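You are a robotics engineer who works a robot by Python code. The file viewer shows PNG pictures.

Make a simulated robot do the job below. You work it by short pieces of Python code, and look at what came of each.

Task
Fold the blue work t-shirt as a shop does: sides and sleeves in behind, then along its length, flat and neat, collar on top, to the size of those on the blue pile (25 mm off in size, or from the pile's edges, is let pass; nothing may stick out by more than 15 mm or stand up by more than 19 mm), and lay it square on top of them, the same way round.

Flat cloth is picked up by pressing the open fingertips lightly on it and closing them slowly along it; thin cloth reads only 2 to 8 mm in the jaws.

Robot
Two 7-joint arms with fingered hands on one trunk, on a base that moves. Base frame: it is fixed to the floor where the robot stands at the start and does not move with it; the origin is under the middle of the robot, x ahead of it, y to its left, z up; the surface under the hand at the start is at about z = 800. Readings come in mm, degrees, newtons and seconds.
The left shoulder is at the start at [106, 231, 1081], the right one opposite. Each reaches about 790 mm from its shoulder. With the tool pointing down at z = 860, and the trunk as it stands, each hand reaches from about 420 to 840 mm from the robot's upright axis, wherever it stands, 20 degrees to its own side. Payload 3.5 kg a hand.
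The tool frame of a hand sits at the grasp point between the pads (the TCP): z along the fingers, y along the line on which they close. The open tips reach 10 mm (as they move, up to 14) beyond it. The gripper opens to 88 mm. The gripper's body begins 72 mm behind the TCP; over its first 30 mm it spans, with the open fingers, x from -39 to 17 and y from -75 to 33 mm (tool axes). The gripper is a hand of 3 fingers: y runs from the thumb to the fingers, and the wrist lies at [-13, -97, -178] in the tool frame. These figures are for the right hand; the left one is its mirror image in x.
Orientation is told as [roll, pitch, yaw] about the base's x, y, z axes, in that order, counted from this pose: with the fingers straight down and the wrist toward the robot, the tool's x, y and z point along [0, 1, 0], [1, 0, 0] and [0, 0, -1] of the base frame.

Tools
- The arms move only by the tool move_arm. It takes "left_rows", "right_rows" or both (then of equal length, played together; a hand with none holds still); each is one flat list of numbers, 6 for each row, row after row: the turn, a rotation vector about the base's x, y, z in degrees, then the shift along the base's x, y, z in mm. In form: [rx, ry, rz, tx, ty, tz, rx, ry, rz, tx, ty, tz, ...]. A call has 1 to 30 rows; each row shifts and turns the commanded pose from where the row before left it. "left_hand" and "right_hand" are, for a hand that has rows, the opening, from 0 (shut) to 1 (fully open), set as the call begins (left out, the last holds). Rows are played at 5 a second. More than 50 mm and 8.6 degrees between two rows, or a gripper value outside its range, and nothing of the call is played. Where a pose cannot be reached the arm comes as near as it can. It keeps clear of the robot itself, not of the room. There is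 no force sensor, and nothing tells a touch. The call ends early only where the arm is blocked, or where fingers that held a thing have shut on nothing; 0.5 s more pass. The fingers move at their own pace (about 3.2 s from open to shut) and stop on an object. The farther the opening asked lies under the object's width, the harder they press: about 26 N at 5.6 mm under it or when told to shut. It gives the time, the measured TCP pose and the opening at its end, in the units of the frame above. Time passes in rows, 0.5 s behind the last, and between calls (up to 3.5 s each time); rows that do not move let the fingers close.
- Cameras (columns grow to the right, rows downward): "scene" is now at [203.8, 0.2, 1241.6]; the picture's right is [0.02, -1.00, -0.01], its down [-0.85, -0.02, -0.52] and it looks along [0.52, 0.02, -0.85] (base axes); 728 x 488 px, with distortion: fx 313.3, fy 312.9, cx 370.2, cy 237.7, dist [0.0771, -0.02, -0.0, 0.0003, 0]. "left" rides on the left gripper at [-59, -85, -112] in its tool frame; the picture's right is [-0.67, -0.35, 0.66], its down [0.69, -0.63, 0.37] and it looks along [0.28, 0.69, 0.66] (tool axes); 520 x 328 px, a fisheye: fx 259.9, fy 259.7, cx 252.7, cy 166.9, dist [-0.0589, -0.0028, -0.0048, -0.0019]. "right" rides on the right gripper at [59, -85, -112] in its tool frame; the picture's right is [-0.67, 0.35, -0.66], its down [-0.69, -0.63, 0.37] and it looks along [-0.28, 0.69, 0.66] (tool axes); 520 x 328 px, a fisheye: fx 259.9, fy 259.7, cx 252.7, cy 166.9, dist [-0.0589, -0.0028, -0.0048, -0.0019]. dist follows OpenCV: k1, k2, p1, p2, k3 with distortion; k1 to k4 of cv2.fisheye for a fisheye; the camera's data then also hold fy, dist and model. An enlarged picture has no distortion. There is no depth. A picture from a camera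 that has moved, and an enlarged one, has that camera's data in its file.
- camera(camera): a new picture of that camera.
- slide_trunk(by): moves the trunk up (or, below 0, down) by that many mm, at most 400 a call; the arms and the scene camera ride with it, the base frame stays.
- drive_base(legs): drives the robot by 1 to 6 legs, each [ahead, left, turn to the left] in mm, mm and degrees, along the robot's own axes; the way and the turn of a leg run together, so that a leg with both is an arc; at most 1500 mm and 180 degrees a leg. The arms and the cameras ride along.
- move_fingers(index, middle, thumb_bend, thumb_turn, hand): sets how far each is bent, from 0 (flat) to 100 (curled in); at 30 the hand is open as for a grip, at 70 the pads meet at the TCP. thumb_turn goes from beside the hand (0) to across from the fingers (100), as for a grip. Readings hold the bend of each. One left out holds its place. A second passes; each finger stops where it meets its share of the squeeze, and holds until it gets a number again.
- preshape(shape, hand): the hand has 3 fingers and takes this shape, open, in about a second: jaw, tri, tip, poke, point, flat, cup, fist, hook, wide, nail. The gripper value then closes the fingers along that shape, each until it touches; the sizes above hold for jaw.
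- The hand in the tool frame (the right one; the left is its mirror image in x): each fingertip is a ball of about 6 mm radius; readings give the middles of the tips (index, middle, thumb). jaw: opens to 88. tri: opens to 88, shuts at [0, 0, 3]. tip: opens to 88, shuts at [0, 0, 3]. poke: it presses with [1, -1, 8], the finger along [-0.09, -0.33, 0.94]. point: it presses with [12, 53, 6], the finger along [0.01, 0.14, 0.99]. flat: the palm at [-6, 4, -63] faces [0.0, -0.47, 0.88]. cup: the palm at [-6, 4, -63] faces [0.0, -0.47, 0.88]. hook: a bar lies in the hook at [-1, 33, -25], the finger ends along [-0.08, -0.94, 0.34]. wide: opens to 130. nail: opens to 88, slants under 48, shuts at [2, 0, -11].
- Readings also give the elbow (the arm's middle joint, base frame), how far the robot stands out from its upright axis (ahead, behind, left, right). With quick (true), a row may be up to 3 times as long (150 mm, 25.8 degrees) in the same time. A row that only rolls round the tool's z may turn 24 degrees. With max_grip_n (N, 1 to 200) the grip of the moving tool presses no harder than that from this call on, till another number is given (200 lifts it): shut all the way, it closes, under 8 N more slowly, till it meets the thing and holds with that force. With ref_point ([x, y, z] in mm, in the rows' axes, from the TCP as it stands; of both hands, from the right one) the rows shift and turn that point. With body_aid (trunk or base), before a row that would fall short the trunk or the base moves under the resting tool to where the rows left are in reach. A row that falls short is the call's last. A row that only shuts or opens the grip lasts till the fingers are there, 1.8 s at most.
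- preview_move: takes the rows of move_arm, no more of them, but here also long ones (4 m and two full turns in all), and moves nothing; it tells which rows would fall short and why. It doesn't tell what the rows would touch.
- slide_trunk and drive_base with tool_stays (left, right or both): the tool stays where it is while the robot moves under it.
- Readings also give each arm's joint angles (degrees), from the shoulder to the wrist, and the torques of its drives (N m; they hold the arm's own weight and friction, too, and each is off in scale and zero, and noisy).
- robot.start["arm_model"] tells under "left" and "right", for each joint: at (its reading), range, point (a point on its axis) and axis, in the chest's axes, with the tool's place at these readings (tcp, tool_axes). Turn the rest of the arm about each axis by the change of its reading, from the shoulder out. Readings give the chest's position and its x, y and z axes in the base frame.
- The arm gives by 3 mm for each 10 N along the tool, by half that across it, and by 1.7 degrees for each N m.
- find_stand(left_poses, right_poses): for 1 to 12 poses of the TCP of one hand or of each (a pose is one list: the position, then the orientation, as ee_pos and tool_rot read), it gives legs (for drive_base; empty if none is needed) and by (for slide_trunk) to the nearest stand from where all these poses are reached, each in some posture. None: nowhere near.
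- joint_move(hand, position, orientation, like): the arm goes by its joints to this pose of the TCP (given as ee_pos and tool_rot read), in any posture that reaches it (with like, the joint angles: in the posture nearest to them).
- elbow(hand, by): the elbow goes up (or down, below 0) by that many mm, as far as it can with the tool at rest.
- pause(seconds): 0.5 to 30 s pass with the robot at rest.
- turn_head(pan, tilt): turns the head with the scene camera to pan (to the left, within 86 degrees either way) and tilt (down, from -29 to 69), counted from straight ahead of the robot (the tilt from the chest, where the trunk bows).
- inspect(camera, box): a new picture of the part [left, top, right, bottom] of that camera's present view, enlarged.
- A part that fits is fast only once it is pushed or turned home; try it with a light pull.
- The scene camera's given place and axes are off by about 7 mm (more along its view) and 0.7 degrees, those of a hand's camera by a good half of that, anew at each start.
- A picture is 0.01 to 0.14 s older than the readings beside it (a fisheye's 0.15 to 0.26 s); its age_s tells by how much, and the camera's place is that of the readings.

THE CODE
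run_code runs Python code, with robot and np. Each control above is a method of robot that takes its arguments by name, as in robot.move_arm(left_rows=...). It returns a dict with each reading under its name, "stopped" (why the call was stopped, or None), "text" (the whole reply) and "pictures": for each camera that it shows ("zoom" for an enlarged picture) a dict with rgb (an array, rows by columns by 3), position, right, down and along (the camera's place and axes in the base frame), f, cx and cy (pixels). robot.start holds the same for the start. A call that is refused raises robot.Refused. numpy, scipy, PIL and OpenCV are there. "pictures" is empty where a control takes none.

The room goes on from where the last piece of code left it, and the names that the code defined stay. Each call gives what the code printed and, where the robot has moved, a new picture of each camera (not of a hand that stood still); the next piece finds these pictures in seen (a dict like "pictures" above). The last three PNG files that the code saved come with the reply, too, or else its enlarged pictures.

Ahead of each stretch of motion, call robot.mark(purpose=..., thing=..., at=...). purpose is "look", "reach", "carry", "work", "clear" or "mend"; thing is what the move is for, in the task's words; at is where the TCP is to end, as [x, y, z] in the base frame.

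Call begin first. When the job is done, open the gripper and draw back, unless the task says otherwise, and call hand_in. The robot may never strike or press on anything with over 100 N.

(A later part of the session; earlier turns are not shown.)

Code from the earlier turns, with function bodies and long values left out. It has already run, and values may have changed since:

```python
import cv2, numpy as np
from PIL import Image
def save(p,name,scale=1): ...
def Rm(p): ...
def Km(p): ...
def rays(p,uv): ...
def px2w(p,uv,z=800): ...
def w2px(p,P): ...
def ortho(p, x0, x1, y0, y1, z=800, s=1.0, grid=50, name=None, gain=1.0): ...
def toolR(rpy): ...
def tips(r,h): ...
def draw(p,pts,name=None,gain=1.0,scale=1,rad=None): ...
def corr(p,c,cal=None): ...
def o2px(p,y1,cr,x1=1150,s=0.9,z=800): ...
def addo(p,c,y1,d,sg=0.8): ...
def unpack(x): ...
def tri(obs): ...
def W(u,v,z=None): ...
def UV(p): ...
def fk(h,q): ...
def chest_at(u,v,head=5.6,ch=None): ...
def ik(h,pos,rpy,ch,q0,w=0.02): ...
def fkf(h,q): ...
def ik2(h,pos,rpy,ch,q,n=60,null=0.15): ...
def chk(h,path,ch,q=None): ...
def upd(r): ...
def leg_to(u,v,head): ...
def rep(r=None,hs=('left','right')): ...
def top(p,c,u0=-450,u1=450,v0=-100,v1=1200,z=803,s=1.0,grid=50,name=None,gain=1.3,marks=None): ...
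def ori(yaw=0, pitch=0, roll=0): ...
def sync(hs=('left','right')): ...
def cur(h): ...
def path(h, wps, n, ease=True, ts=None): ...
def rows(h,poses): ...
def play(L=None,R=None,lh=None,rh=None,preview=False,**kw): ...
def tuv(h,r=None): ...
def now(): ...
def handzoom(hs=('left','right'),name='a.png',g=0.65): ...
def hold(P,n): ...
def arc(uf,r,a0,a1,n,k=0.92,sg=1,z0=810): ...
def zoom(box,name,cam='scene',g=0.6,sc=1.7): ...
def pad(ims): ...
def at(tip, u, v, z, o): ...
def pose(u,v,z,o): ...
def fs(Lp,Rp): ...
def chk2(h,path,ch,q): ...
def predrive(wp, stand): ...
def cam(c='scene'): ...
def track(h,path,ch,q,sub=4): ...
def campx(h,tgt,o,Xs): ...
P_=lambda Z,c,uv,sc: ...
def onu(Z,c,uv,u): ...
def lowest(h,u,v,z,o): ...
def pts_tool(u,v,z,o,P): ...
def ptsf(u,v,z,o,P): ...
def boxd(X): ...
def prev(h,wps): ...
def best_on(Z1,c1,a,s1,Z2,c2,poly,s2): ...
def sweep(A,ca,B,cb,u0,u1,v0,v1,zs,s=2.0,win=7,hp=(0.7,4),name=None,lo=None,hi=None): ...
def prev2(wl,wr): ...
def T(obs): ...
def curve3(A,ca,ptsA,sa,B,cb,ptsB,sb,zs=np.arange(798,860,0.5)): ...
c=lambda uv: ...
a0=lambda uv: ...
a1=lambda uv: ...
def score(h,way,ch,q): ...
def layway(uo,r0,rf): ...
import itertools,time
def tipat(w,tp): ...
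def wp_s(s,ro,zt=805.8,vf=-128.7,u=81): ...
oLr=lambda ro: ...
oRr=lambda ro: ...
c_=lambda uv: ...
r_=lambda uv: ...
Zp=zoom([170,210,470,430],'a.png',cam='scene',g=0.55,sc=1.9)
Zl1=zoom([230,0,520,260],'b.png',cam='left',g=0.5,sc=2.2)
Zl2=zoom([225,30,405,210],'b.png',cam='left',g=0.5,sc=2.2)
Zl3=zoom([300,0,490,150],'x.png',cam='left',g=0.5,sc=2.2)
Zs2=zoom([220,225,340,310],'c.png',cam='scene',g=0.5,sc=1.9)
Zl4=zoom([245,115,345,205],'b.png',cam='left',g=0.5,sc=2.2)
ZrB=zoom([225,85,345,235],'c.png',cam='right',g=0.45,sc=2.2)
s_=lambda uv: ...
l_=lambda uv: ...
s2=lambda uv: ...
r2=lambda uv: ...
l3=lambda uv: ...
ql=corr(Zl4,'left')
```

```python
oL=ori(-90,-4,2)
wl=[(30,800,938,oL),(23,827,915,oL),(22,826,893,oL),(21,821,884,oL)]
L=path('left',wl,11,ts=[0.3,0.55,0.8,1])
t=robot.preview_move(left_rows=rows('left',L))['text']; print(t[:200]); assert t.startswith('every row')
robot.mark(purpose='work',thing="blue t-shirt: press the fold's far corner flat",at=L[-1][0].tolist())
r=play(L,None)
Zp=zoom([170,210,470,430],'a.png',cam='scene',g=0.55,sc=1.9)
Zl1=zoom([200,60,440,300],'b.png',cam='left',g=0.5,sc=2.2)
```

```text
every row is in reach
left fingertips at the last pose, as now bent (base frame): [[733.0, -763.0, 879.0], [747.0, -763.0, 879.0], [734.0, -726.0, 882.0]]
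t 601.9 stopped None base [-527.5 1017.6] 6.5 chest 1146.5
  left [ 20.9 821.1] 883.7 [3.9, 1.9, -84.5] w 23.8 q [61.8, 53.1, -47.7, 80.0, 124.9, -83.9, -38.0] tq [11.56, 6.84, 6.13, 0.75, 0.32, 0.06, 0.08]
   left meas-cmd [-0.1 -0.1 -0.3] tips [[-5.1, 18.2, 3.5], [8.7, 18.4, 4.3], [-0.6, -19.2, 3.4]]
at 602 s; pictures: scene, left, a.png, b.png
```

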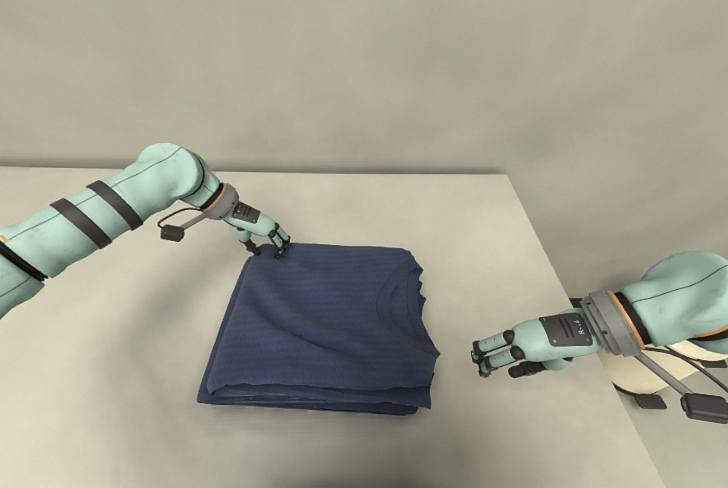

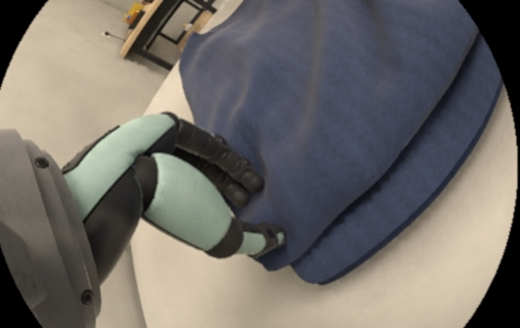

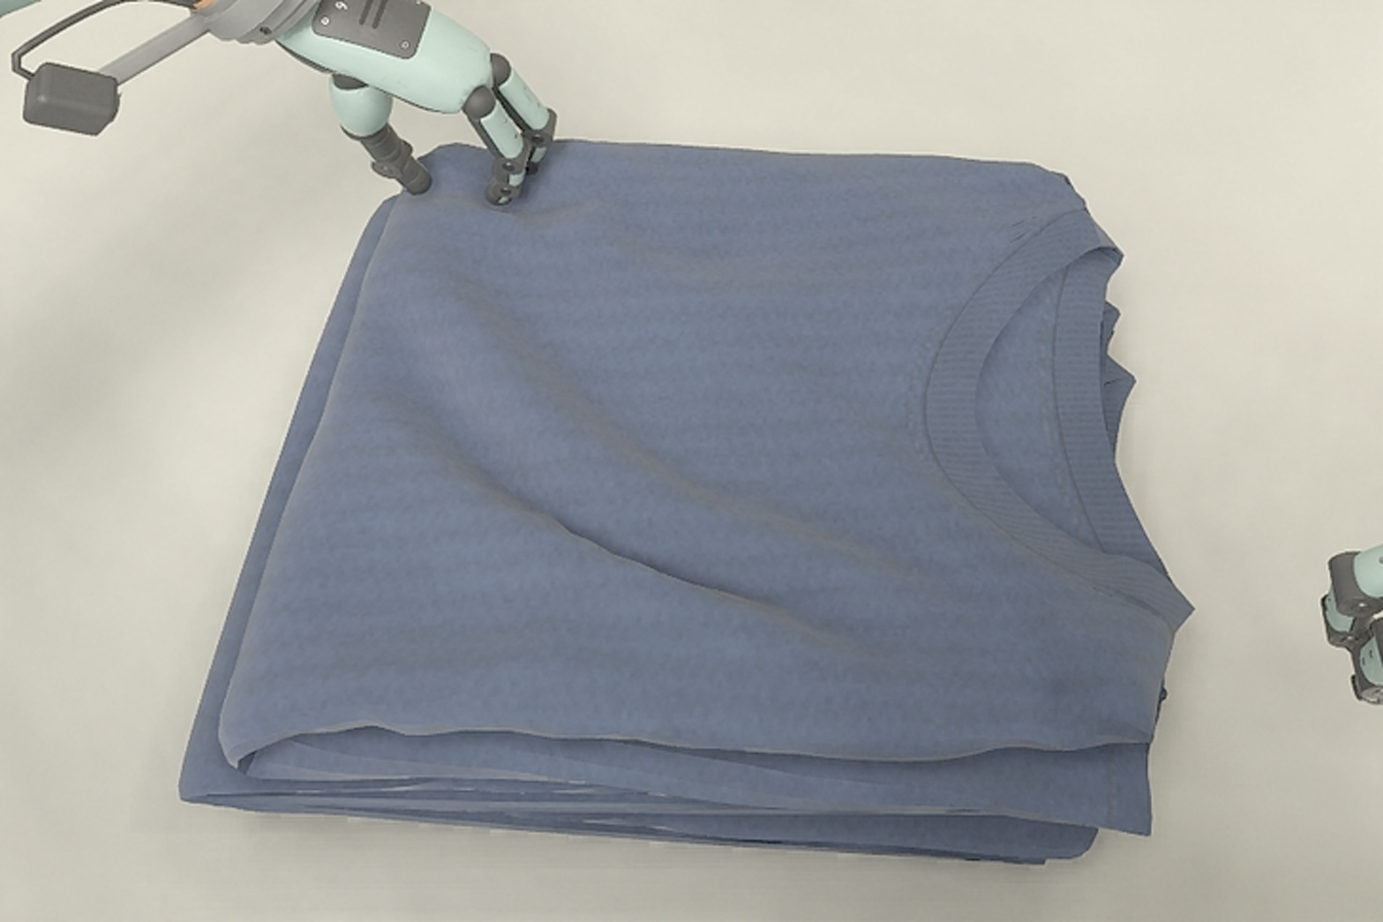

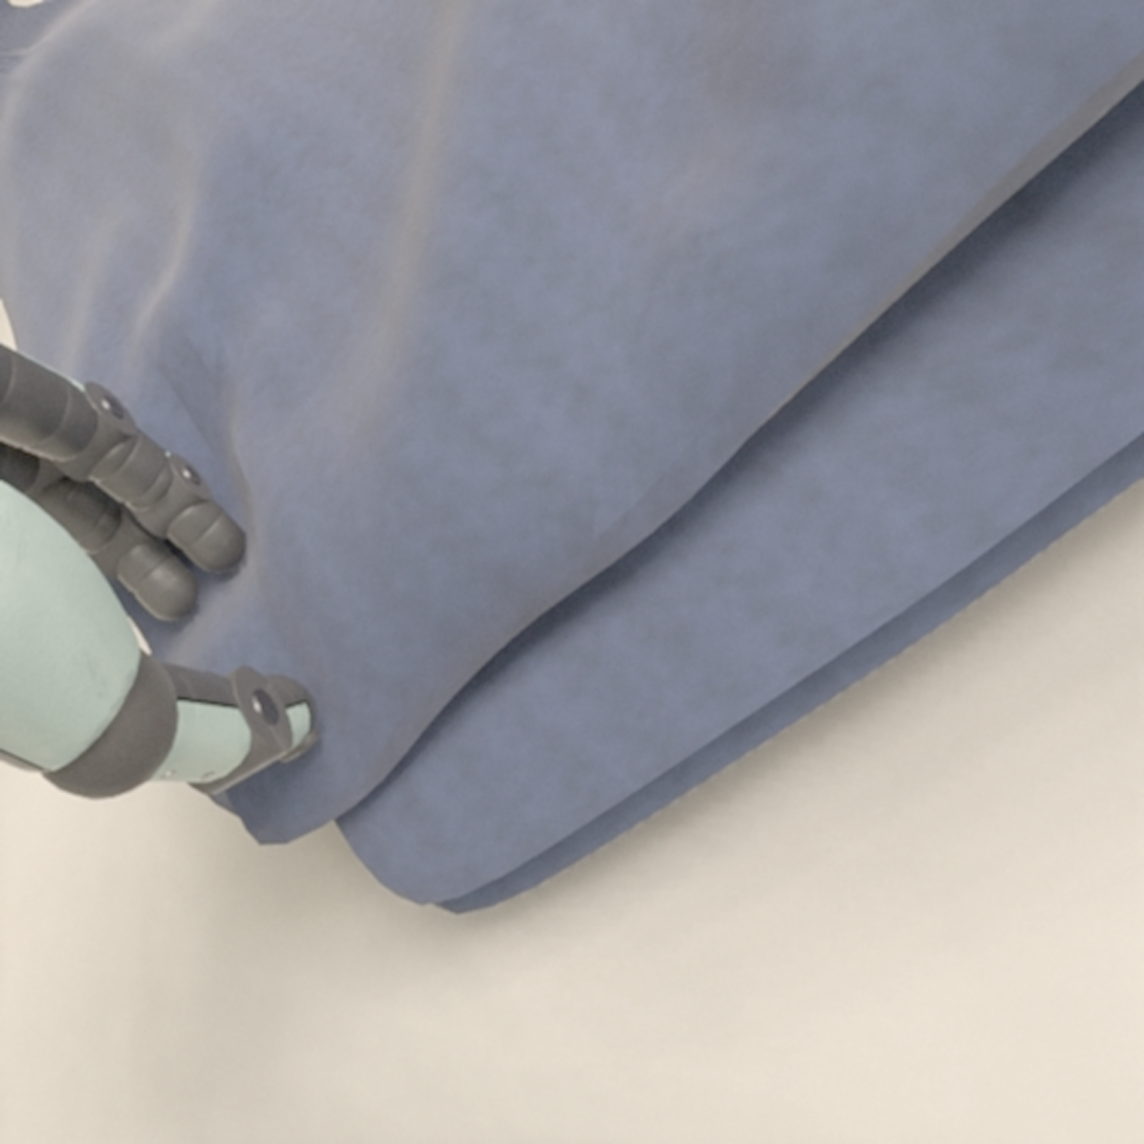

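```python
wl=[(19,813,881.5,oL),(19,812,896,oL),(24,800,922,oL),(30,775,935,oL)]
L=path('left',wl,11,ts=[0.3,0.55,0.8,1])
robot.mark(purpose='work',thing="blue t-shirt: press the fold's far corner flat",at=L[-1][0].tolist())
r=play(L,None)
Zp=zoom([170,210,470,430],'a.png',cam='scene',g=0.55,sc=1.9)
Zl4=zoom([215,100,365,250],'b.png',cam='left',g=0.5,sc=2.2)
Zs2=zoom([220,225,340,310],'c.png',cam='scene',g=0.5,sc=1.9)
```

```text
t 604.3 stopped None base [-527.5 1017.6] 6.5 chest 1146.5
  left [ 29.8 774.7] 934.4 [3.9, 1.8, -84.5] w 26.0 q [65.2, 58.4, -45.4, 76.9, 133.9, -92.2, -38.7] tq [12.35, 7.24, 6.45, 1.28, 0.38, 0.36, 0.14]
   left meas-cmd [-0.2  0.3 -0.6] tips [[-4.8, 19.1, 3.0], [8.7, 18.4, 4.3], [0.0, -17.5, 1.6]]
at 604 s; pictures: scene, left, a.png, b.png, c.png
```

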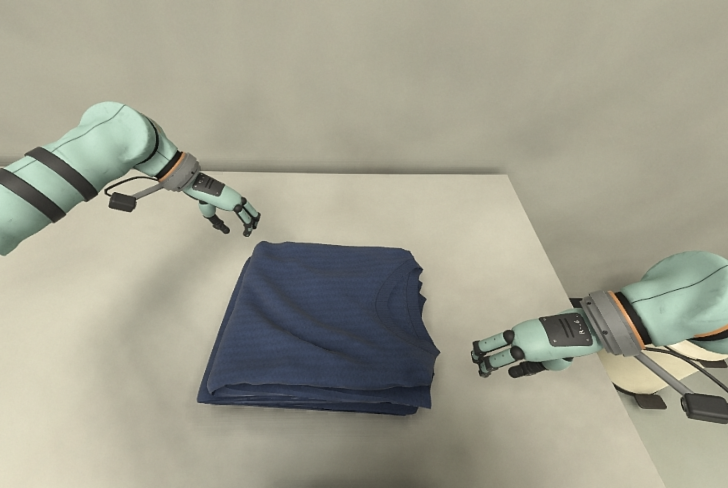

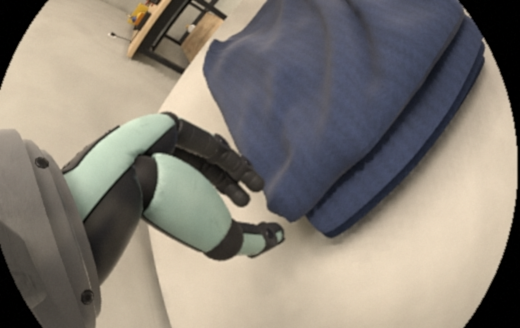

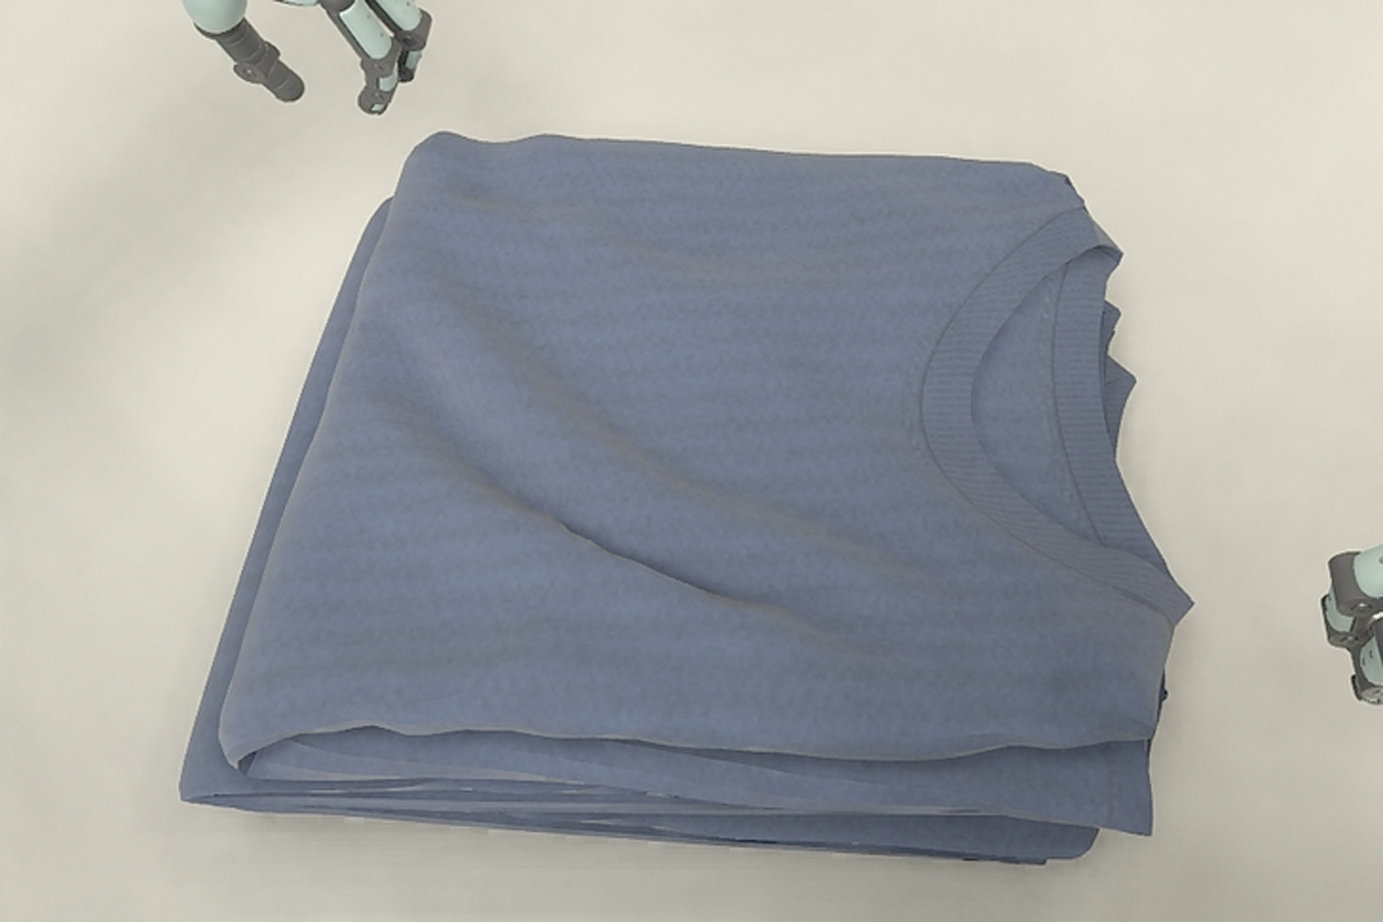

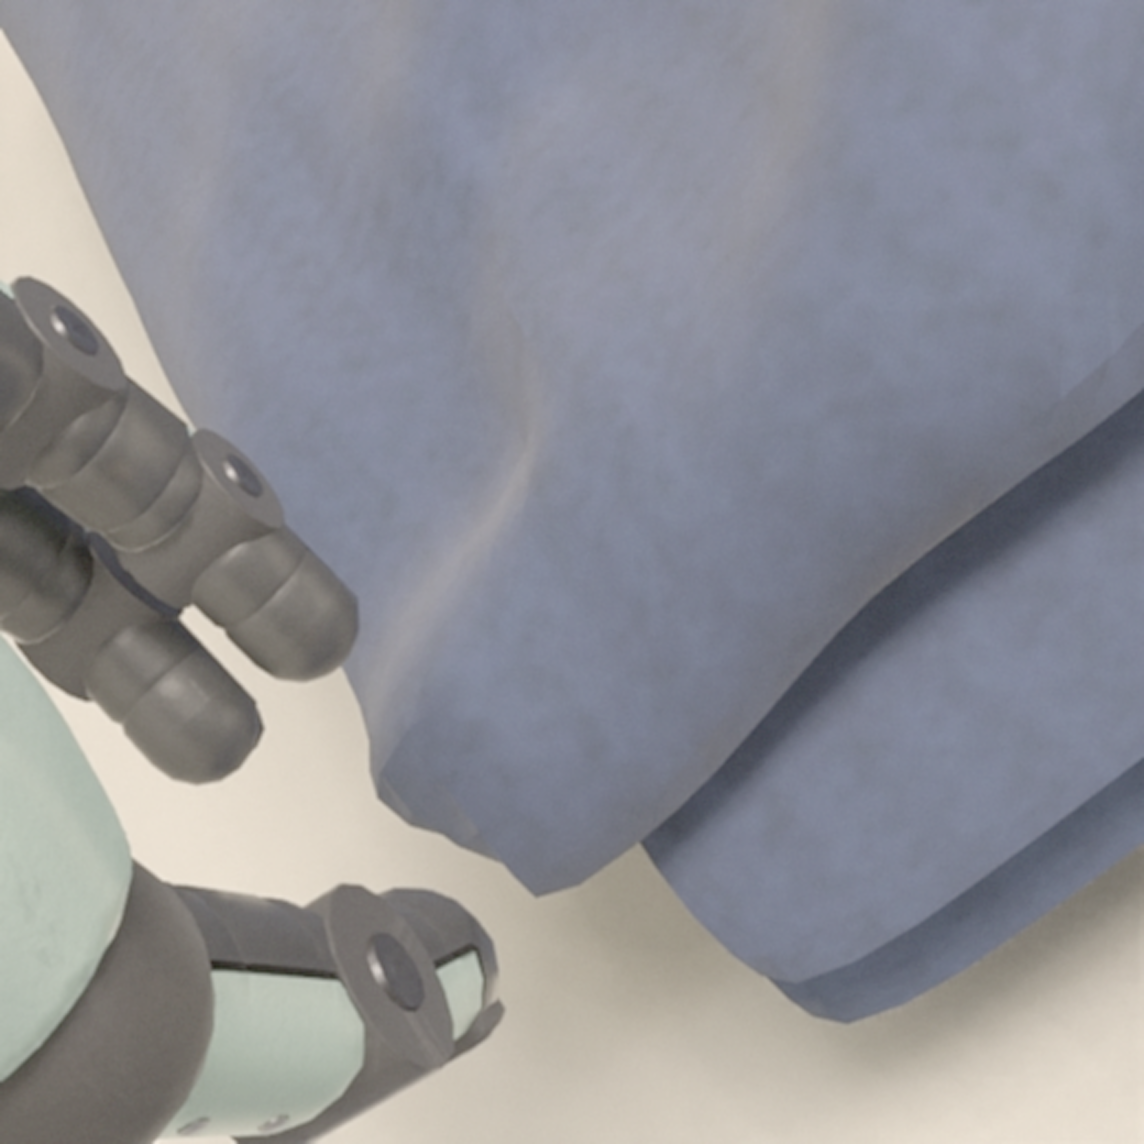

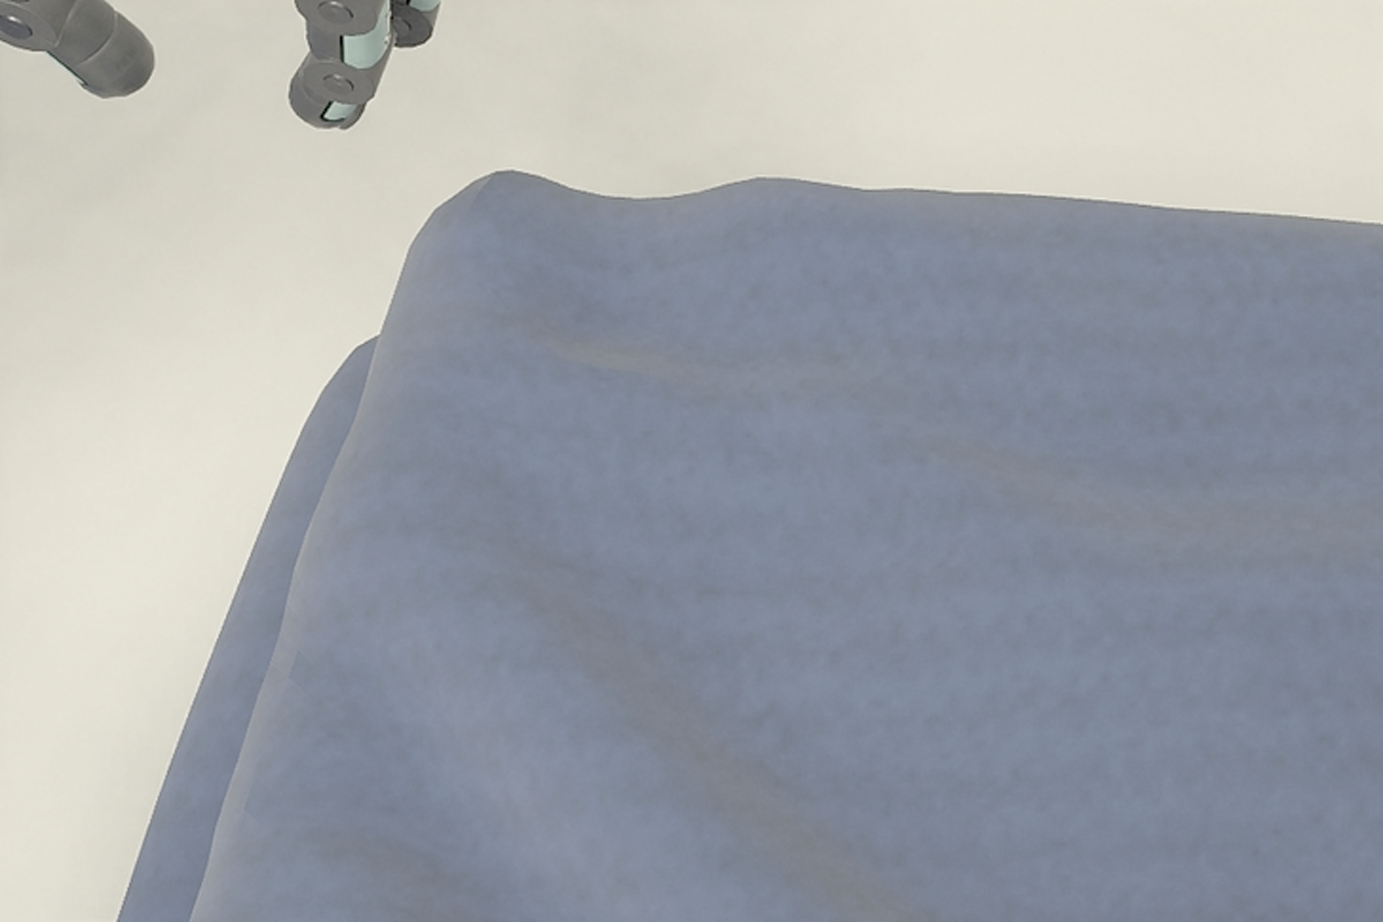

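```python
s_=lambda uv:P_(Zs2,'scene',uv,1.9); l_=lambda uv:P_(Zl4,'left',uv,2.2)
for a,b in [((505,171),(378,790)),((435,208),(505,862)),((412,245),(537,895))]:
    print(a,b,end=' '); T([s_(a),l_(b)])
def lz():
    return [robot.inspect(camera='left',box=b)['pictures']['zoom'] for b in ([250,0,400,150],[360,0,510,150],[260,130,410,280],[370,130,520,280])]+[cam('left')]
LZ=[lz()]
robot.mark(purpose='reach',thing="blue t-shirt's far collar end, to press it flat",at=W(0,1090,935).tolist())
for wp,n in [((10,880,950,ori(-90,-8,22)),7),((5,965,950,ori(-90,-8,24)),4),((0,1060,945,ori(-90,-8,20)),5)]:
    r=play(path('left',[wp],n),None); LZ.append(lz())
for i,nm in zip((1,2,3),'abc'): save(255*(LZ[i][4]['rgb']/255.)**0.6,nm+'.png',2)
```

```text
(505, 171) (378, 790) [ 50.3 806.8] 885.4 [1.0, 1.0]
(435, 208) (505, 862) [ 45.5 792.8] 878.2 [0.4, 0.4]
(412, 245) (537, 895) [ 44.1 788.3] 872.9 [2.1, 2.1]
t 606.2 stopped None base [-527.5 1017.6] 6.5 chest 1146.5
  left [ 10.2 880.2] 949.3 [7.9, 21.8, -84.4] w 26.0 q [80.0, 49.0, -59.8, 89.8, 116.1, -95.3, -10.0] tq [13.79, 4.33, 6.5, 0.14, 0.3, 0.1, 0.16]
   left meas-cmd [ 0.2 -0.2 -0.7] tips [[-4.8, 19.1, 3.0], [8.7, 18.4, 4.3], [0.0, -17.5, 1.6]]
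t 607.5 stopped None base [-527.5 1017.6] 6.5 chest 1146.5
  left [  4.7 965.9] 949.0 [7.9, 23.9, -84.2] w 26.0 q [86.4, 36.5, -64.4, 84.1, 113.2, -95.9, -1.3] tq [14.43, 3.31, 6.45, 0.11, 0.28, 0.11, 0.17]
   left meas-cmd [-0.2 -0.9 -1. ] tips [[-4.8, 19.1, 3.0], [8.7, 18.4, 4.3], [0.0, -17.5, 1.6]]
t 609.1 stopped None base [-527.5 1017.5] 6.5 chest 1146.5
  left [  -0.2 1060. ] 944.0 [8.1, 20.2, -84.5] w 26.0 q [89.6, 23.0, -64.8, 73.9, 109.2, -91.6, 0.1] tq [13.86, 3.63, 6.51, 0.53, 0.16, 0.24, 0.1]
   left meas-cmd [-0.2 -0.1 -1. ] tips [[-4.8, 19.1, 3.0], [8.7, 18.4, 4.3], [0.0, -17.5, 1.6]]
at 609 s; pictures: scene, left, a.png, b.png, c.png
```

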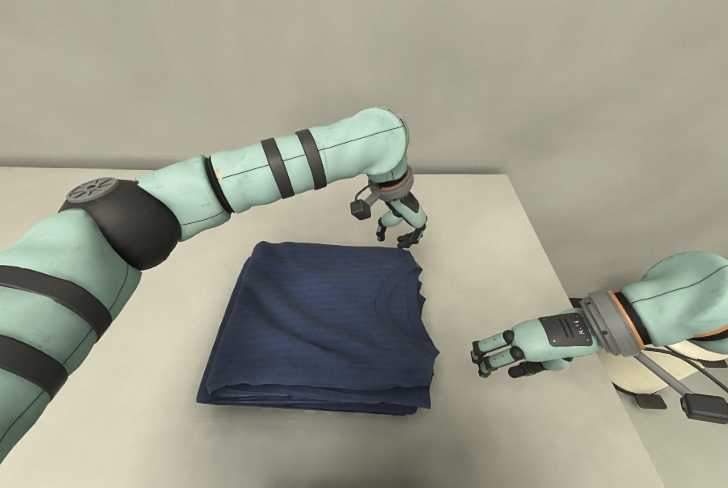

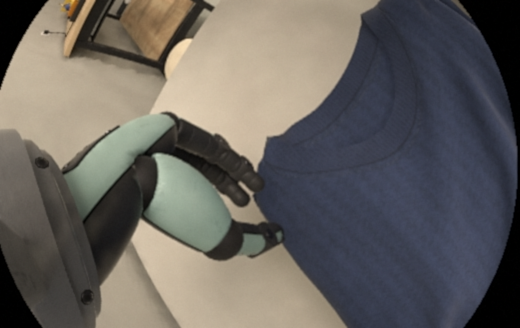

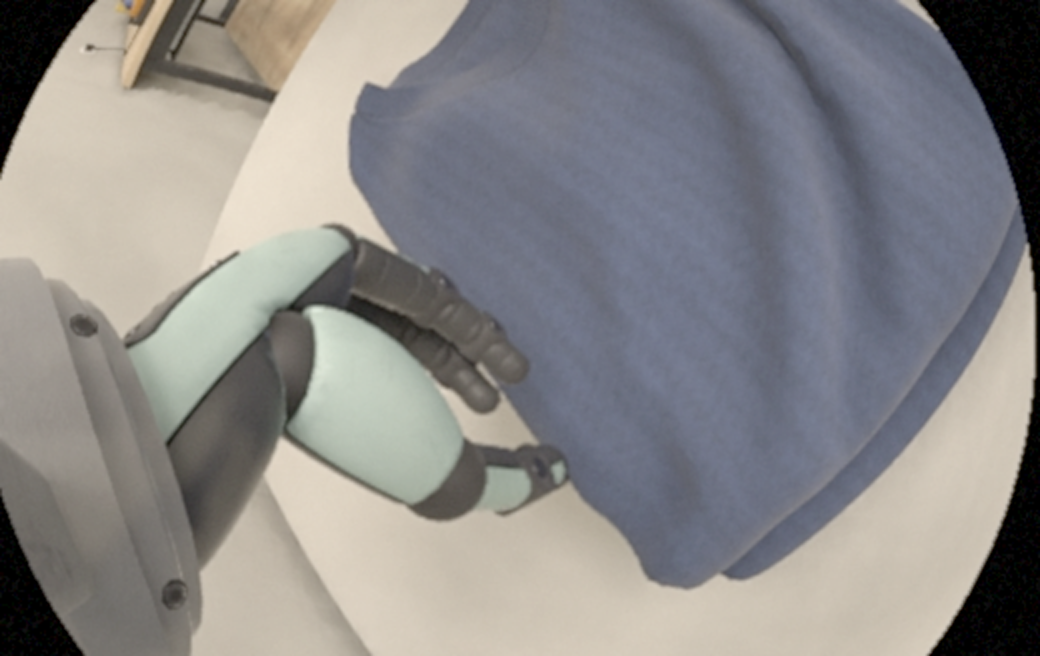

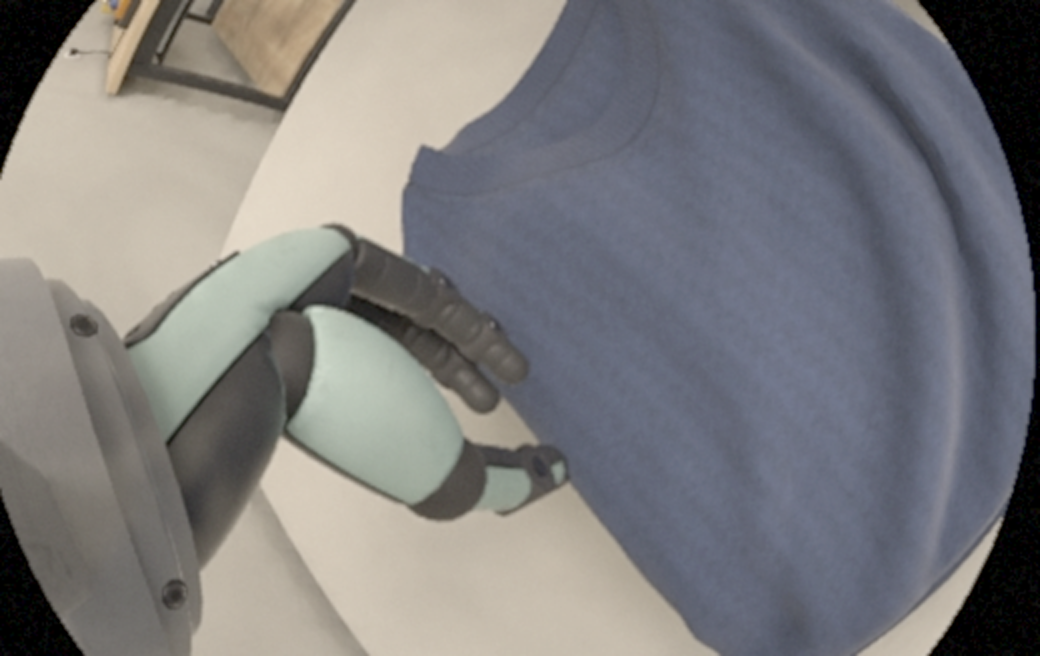

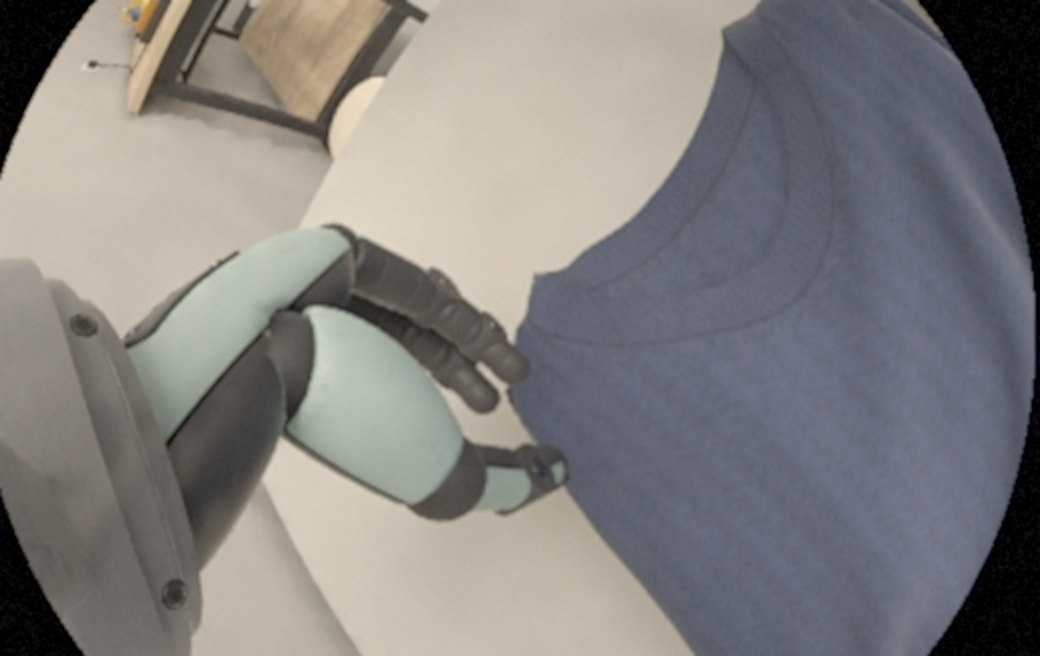

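```python
def hmap(views,u0,u1,v0,v1,zs,s=1.5,win=6,hp=(0.8,4),name=None,bg=None):
    # views: list of (list of pictures, cam); mosaics per viewpoint, summed pairwise NCC
    sc=[]; cnt=[]
    G=lambda x:cv2.GaussianBlur(x,(0,0),win*s)
    for z in zs:
        F=[];M=[]
        for pics,c in views:
            f=np.zeros((int((u1-u0)*s),int((v1-v0)*s)),np.float32); m=np.zeros_like(f)
            for P in pics:
                rgb=top(P,c,u0,u1,v0,v1,z=z,s=s,grid=0,gain=1.0).astype(np.float32)
                ok=((rgb[...,2]>rgb[...,0]*1.12)&(rgb.mean(2)>8)).astype(np.float32); ok=cv2.erode(ok,np.ones((3,3)))
                im=np.log(rgb.mean(2)+8); B=lambda x,sg:cv2.GaussianBlur(x*ok,(0,0),sg*s)/np.maximum(cv2.GaussianBlur(ok,(0,0),sg*s),1e-3)
                f+=np.clip(B(im,hp[0])-B(im,hp[1]),-0.03,0.03)*ok; m+=ok
            F.append(f/np.maximum(m,1)); M.append((m>0).astype(np.float32))
        a=0;n=0
        for i in range(len(F)):
            for j in range(i):
                w=M[i]*M[j]; gw=G(w); A=F[i]*w; B_=F[j]*w
                ncc=G(A*B_)/np.sqrt(np.maximum(G(A*A)*G(B_*B_),1e-14)); k=(gw>0.4)*gw
                a=a+ncc*k; n=n+k
        sc.append(a/(n+0.5)); cnt.append(n)
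    sc=np.array(sc); Zm=np.array(zs)[sc.argmax(0)]; Q=sc.max(0)
    if name:
        base=top(bg[0],bg[1],u0,u1,v0,v1,z=882,s=s,grid=50,gain=2.0)
        col=cv2.applyColorMap(np.clip((Zm-865)/40*255,0,255).astype(np.uint8),cv2.COLORMAP_JET)[...,::-1]
        w=(0.4*(Q>0.2))[...,None]; im=(base*(1-w)+col*w).astype(np.uint8); k=1300/im.shape[1]; im=cv2.resize(im,None,fx=k,fy=k)
        for u in np.arange(u0+8,u1,15):
            for v in np.arange(v0+8,v1,15):
                i,j=int((u1-u)*s),int((v-v0)*s)
                if i<Zm.shape[0] and j<Zm.shape[1] and Q[i,j]>0.2: cv2.putText(im,str(int(Zm[i,j]-861)),(int(j*k)-9,int(i*k)+5),0,0.5,(255,255,255),1)
        Image.fromarray(im).save(name)
    return Zm,Q
ZsL=[robot.inspect(camera='scene',box=b)['pictures']['zoom'] for b in ([190,230,330,325],[310,230,450,325],[190,315,330,415],[310,315,450,415])]
ZsAll=robot.inspect(camera='scene',box=[170,210,470,430])['pictures']['zoom']
t0=time.time()
Zm,Q=hmap([(v[:4],'left') for v in LZ]+[(ZsL,'scene')],-255,65,775,1145,np.arange(858,912,1.5),name='a.png',bg=(ZsAll,'scene'))
print(time.time()-t0,np.percentile(Zm[Q>0.3],[5,25,50,75,95,99]))
```

```text
50.00215744972229 [865.5 876.  882.  888.  892.5 900. ]
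at 609 s; pictures: a.png
```

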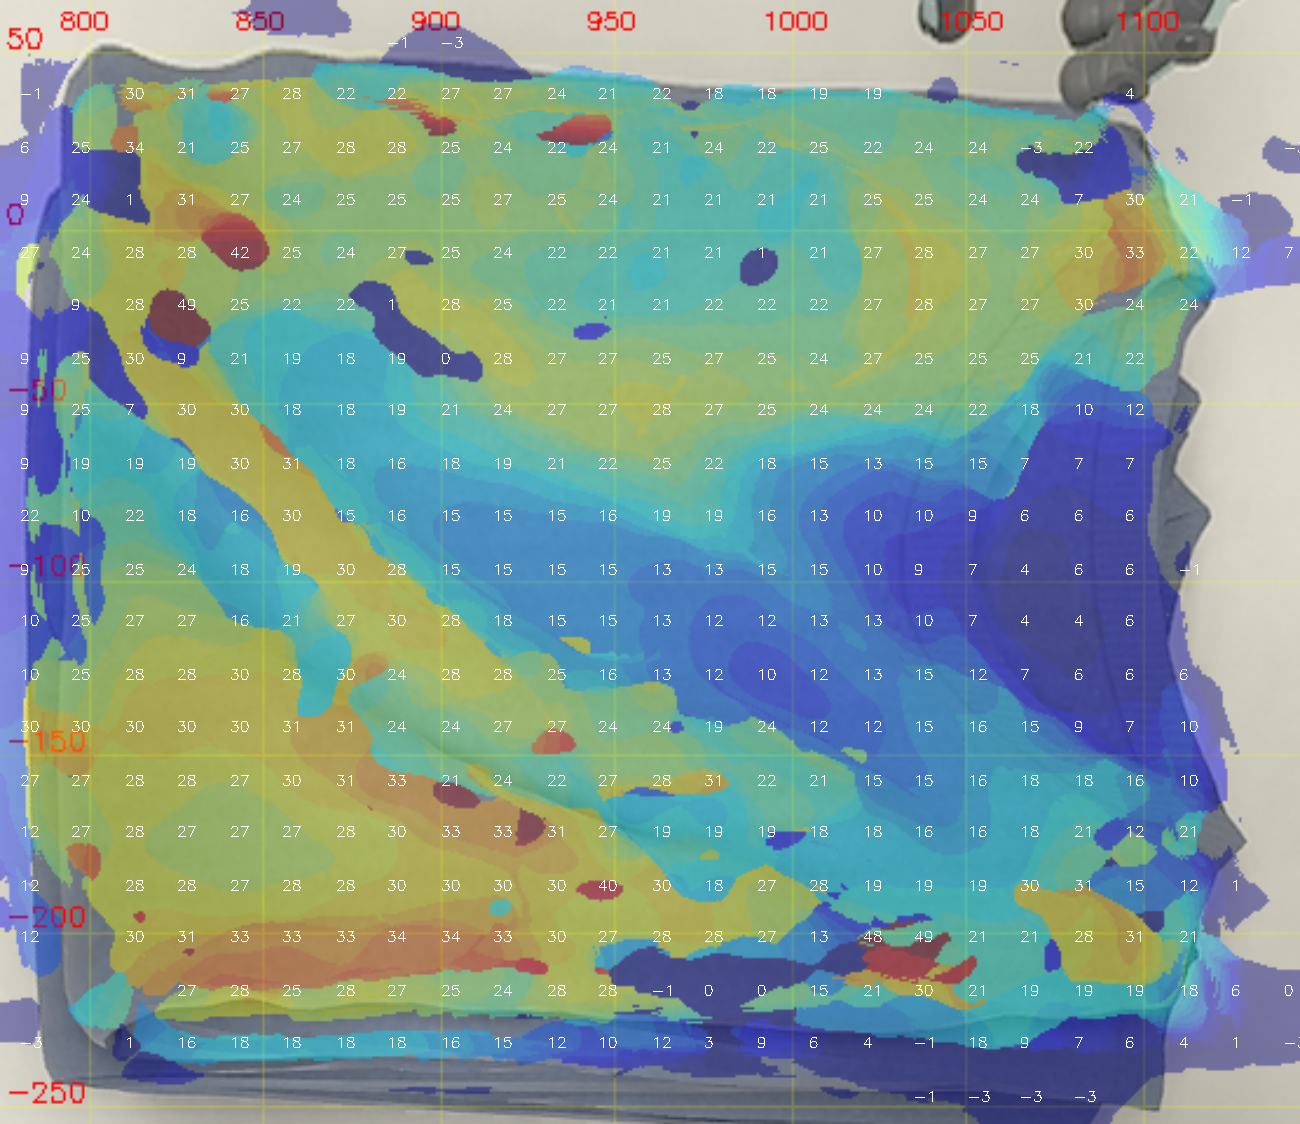

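```python
oL=ori(-90,-6,8); oR=ori(90,0,8)
wl=[(-9,1078,918,oL),(-10,1081,896,oL),(-8,1081,885,oL),(-3,1081,885,oL),(-2,1080,900,oL),(5,1070,935,oL)]
wr=[(-210,1110,925,ori(90,0,10)),(-206,1084,903,oR),(-206,1083,884,oR),(-209,1083,883.5,oR),(-209,1082,900,oR),(-207,1050,925,oR)]
ts=[0.25,0.42,0.58,0.68,0.82,1]
L=path('left',wl,18,ts=ts); R=path('right',wr,18,ts=ts)
t=robot.preview_move(left_rows=rows('left',L),right_rows=rows('right',R))['text']; print(t[:300]); assert t.startswith('every row')
robot.mark(purpose='work',thing="blue t-shirt: pat the shoulders flat",at=W(*wr[3][:3]).tolist())
r=play(L,R)
Zp=zoom([170,210,470,430],'a.png',cam='scene',g=0.55,sc=1.9)
Zr1=zoom([130,60,390,328],'b.png',cam='right',g=0.45,sc=2.2)
Zl1=zoom([230,0,480,250],'c.png',cam='left',g=0.5,sc=2.2)
```

```text
every row is in reach
left fingertips at the last pose, as now bent (base frame): [[742.0, -1013.0, 928.0], [756.0, -1012.0, 929.0], [743.0, -976.0, 935.0]]
right fingertips at the last pose, as now bent (base frame): [[525.0, -974.0, 925.0], [540.0, -974.0, 925.0], [535.0, -1016.0, 920.0]]
t 613.8 stopped None base [-527.5 1017.6] 6.5 chest 1146.9
  left [   5.  1069.7] 934.1 [6.0, 7.8, -84.5] w 26.0 q [82.6, 24.6, -58.6, 74.9, 107.2, -82.5, -7.2] tq [14.03, 3.0, 6.47, 1.1, 0.29, 0.31, 0.12]
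  right [-206.2 1049.9] 924.8 [-0.2, -8.1, 95.7] w 29.7 q [120.4, 55.6, -126.4, 135.1, 3.6, -4.8, 88.2] tq [10.13, 3.45, 2.72, -0.16, -0.07, 0.14, 0.01]
   left meas-cmd [ 0.   0.3 -0.9] tips [[-4.8, 19.1, 3.0], [8.7, 18.4, 4.3], [0.0, -17.5, 1.6]]
   right meas-cmd [ 0.8  0.2 -0.2] tips [[5.1, 20.7, 2.7], [-9.6, 19.5, 2.7], [0.2, -21.1, 2.2]]
at 614 s; pictures: scene, right, left, a.png, b.png, c.png
```

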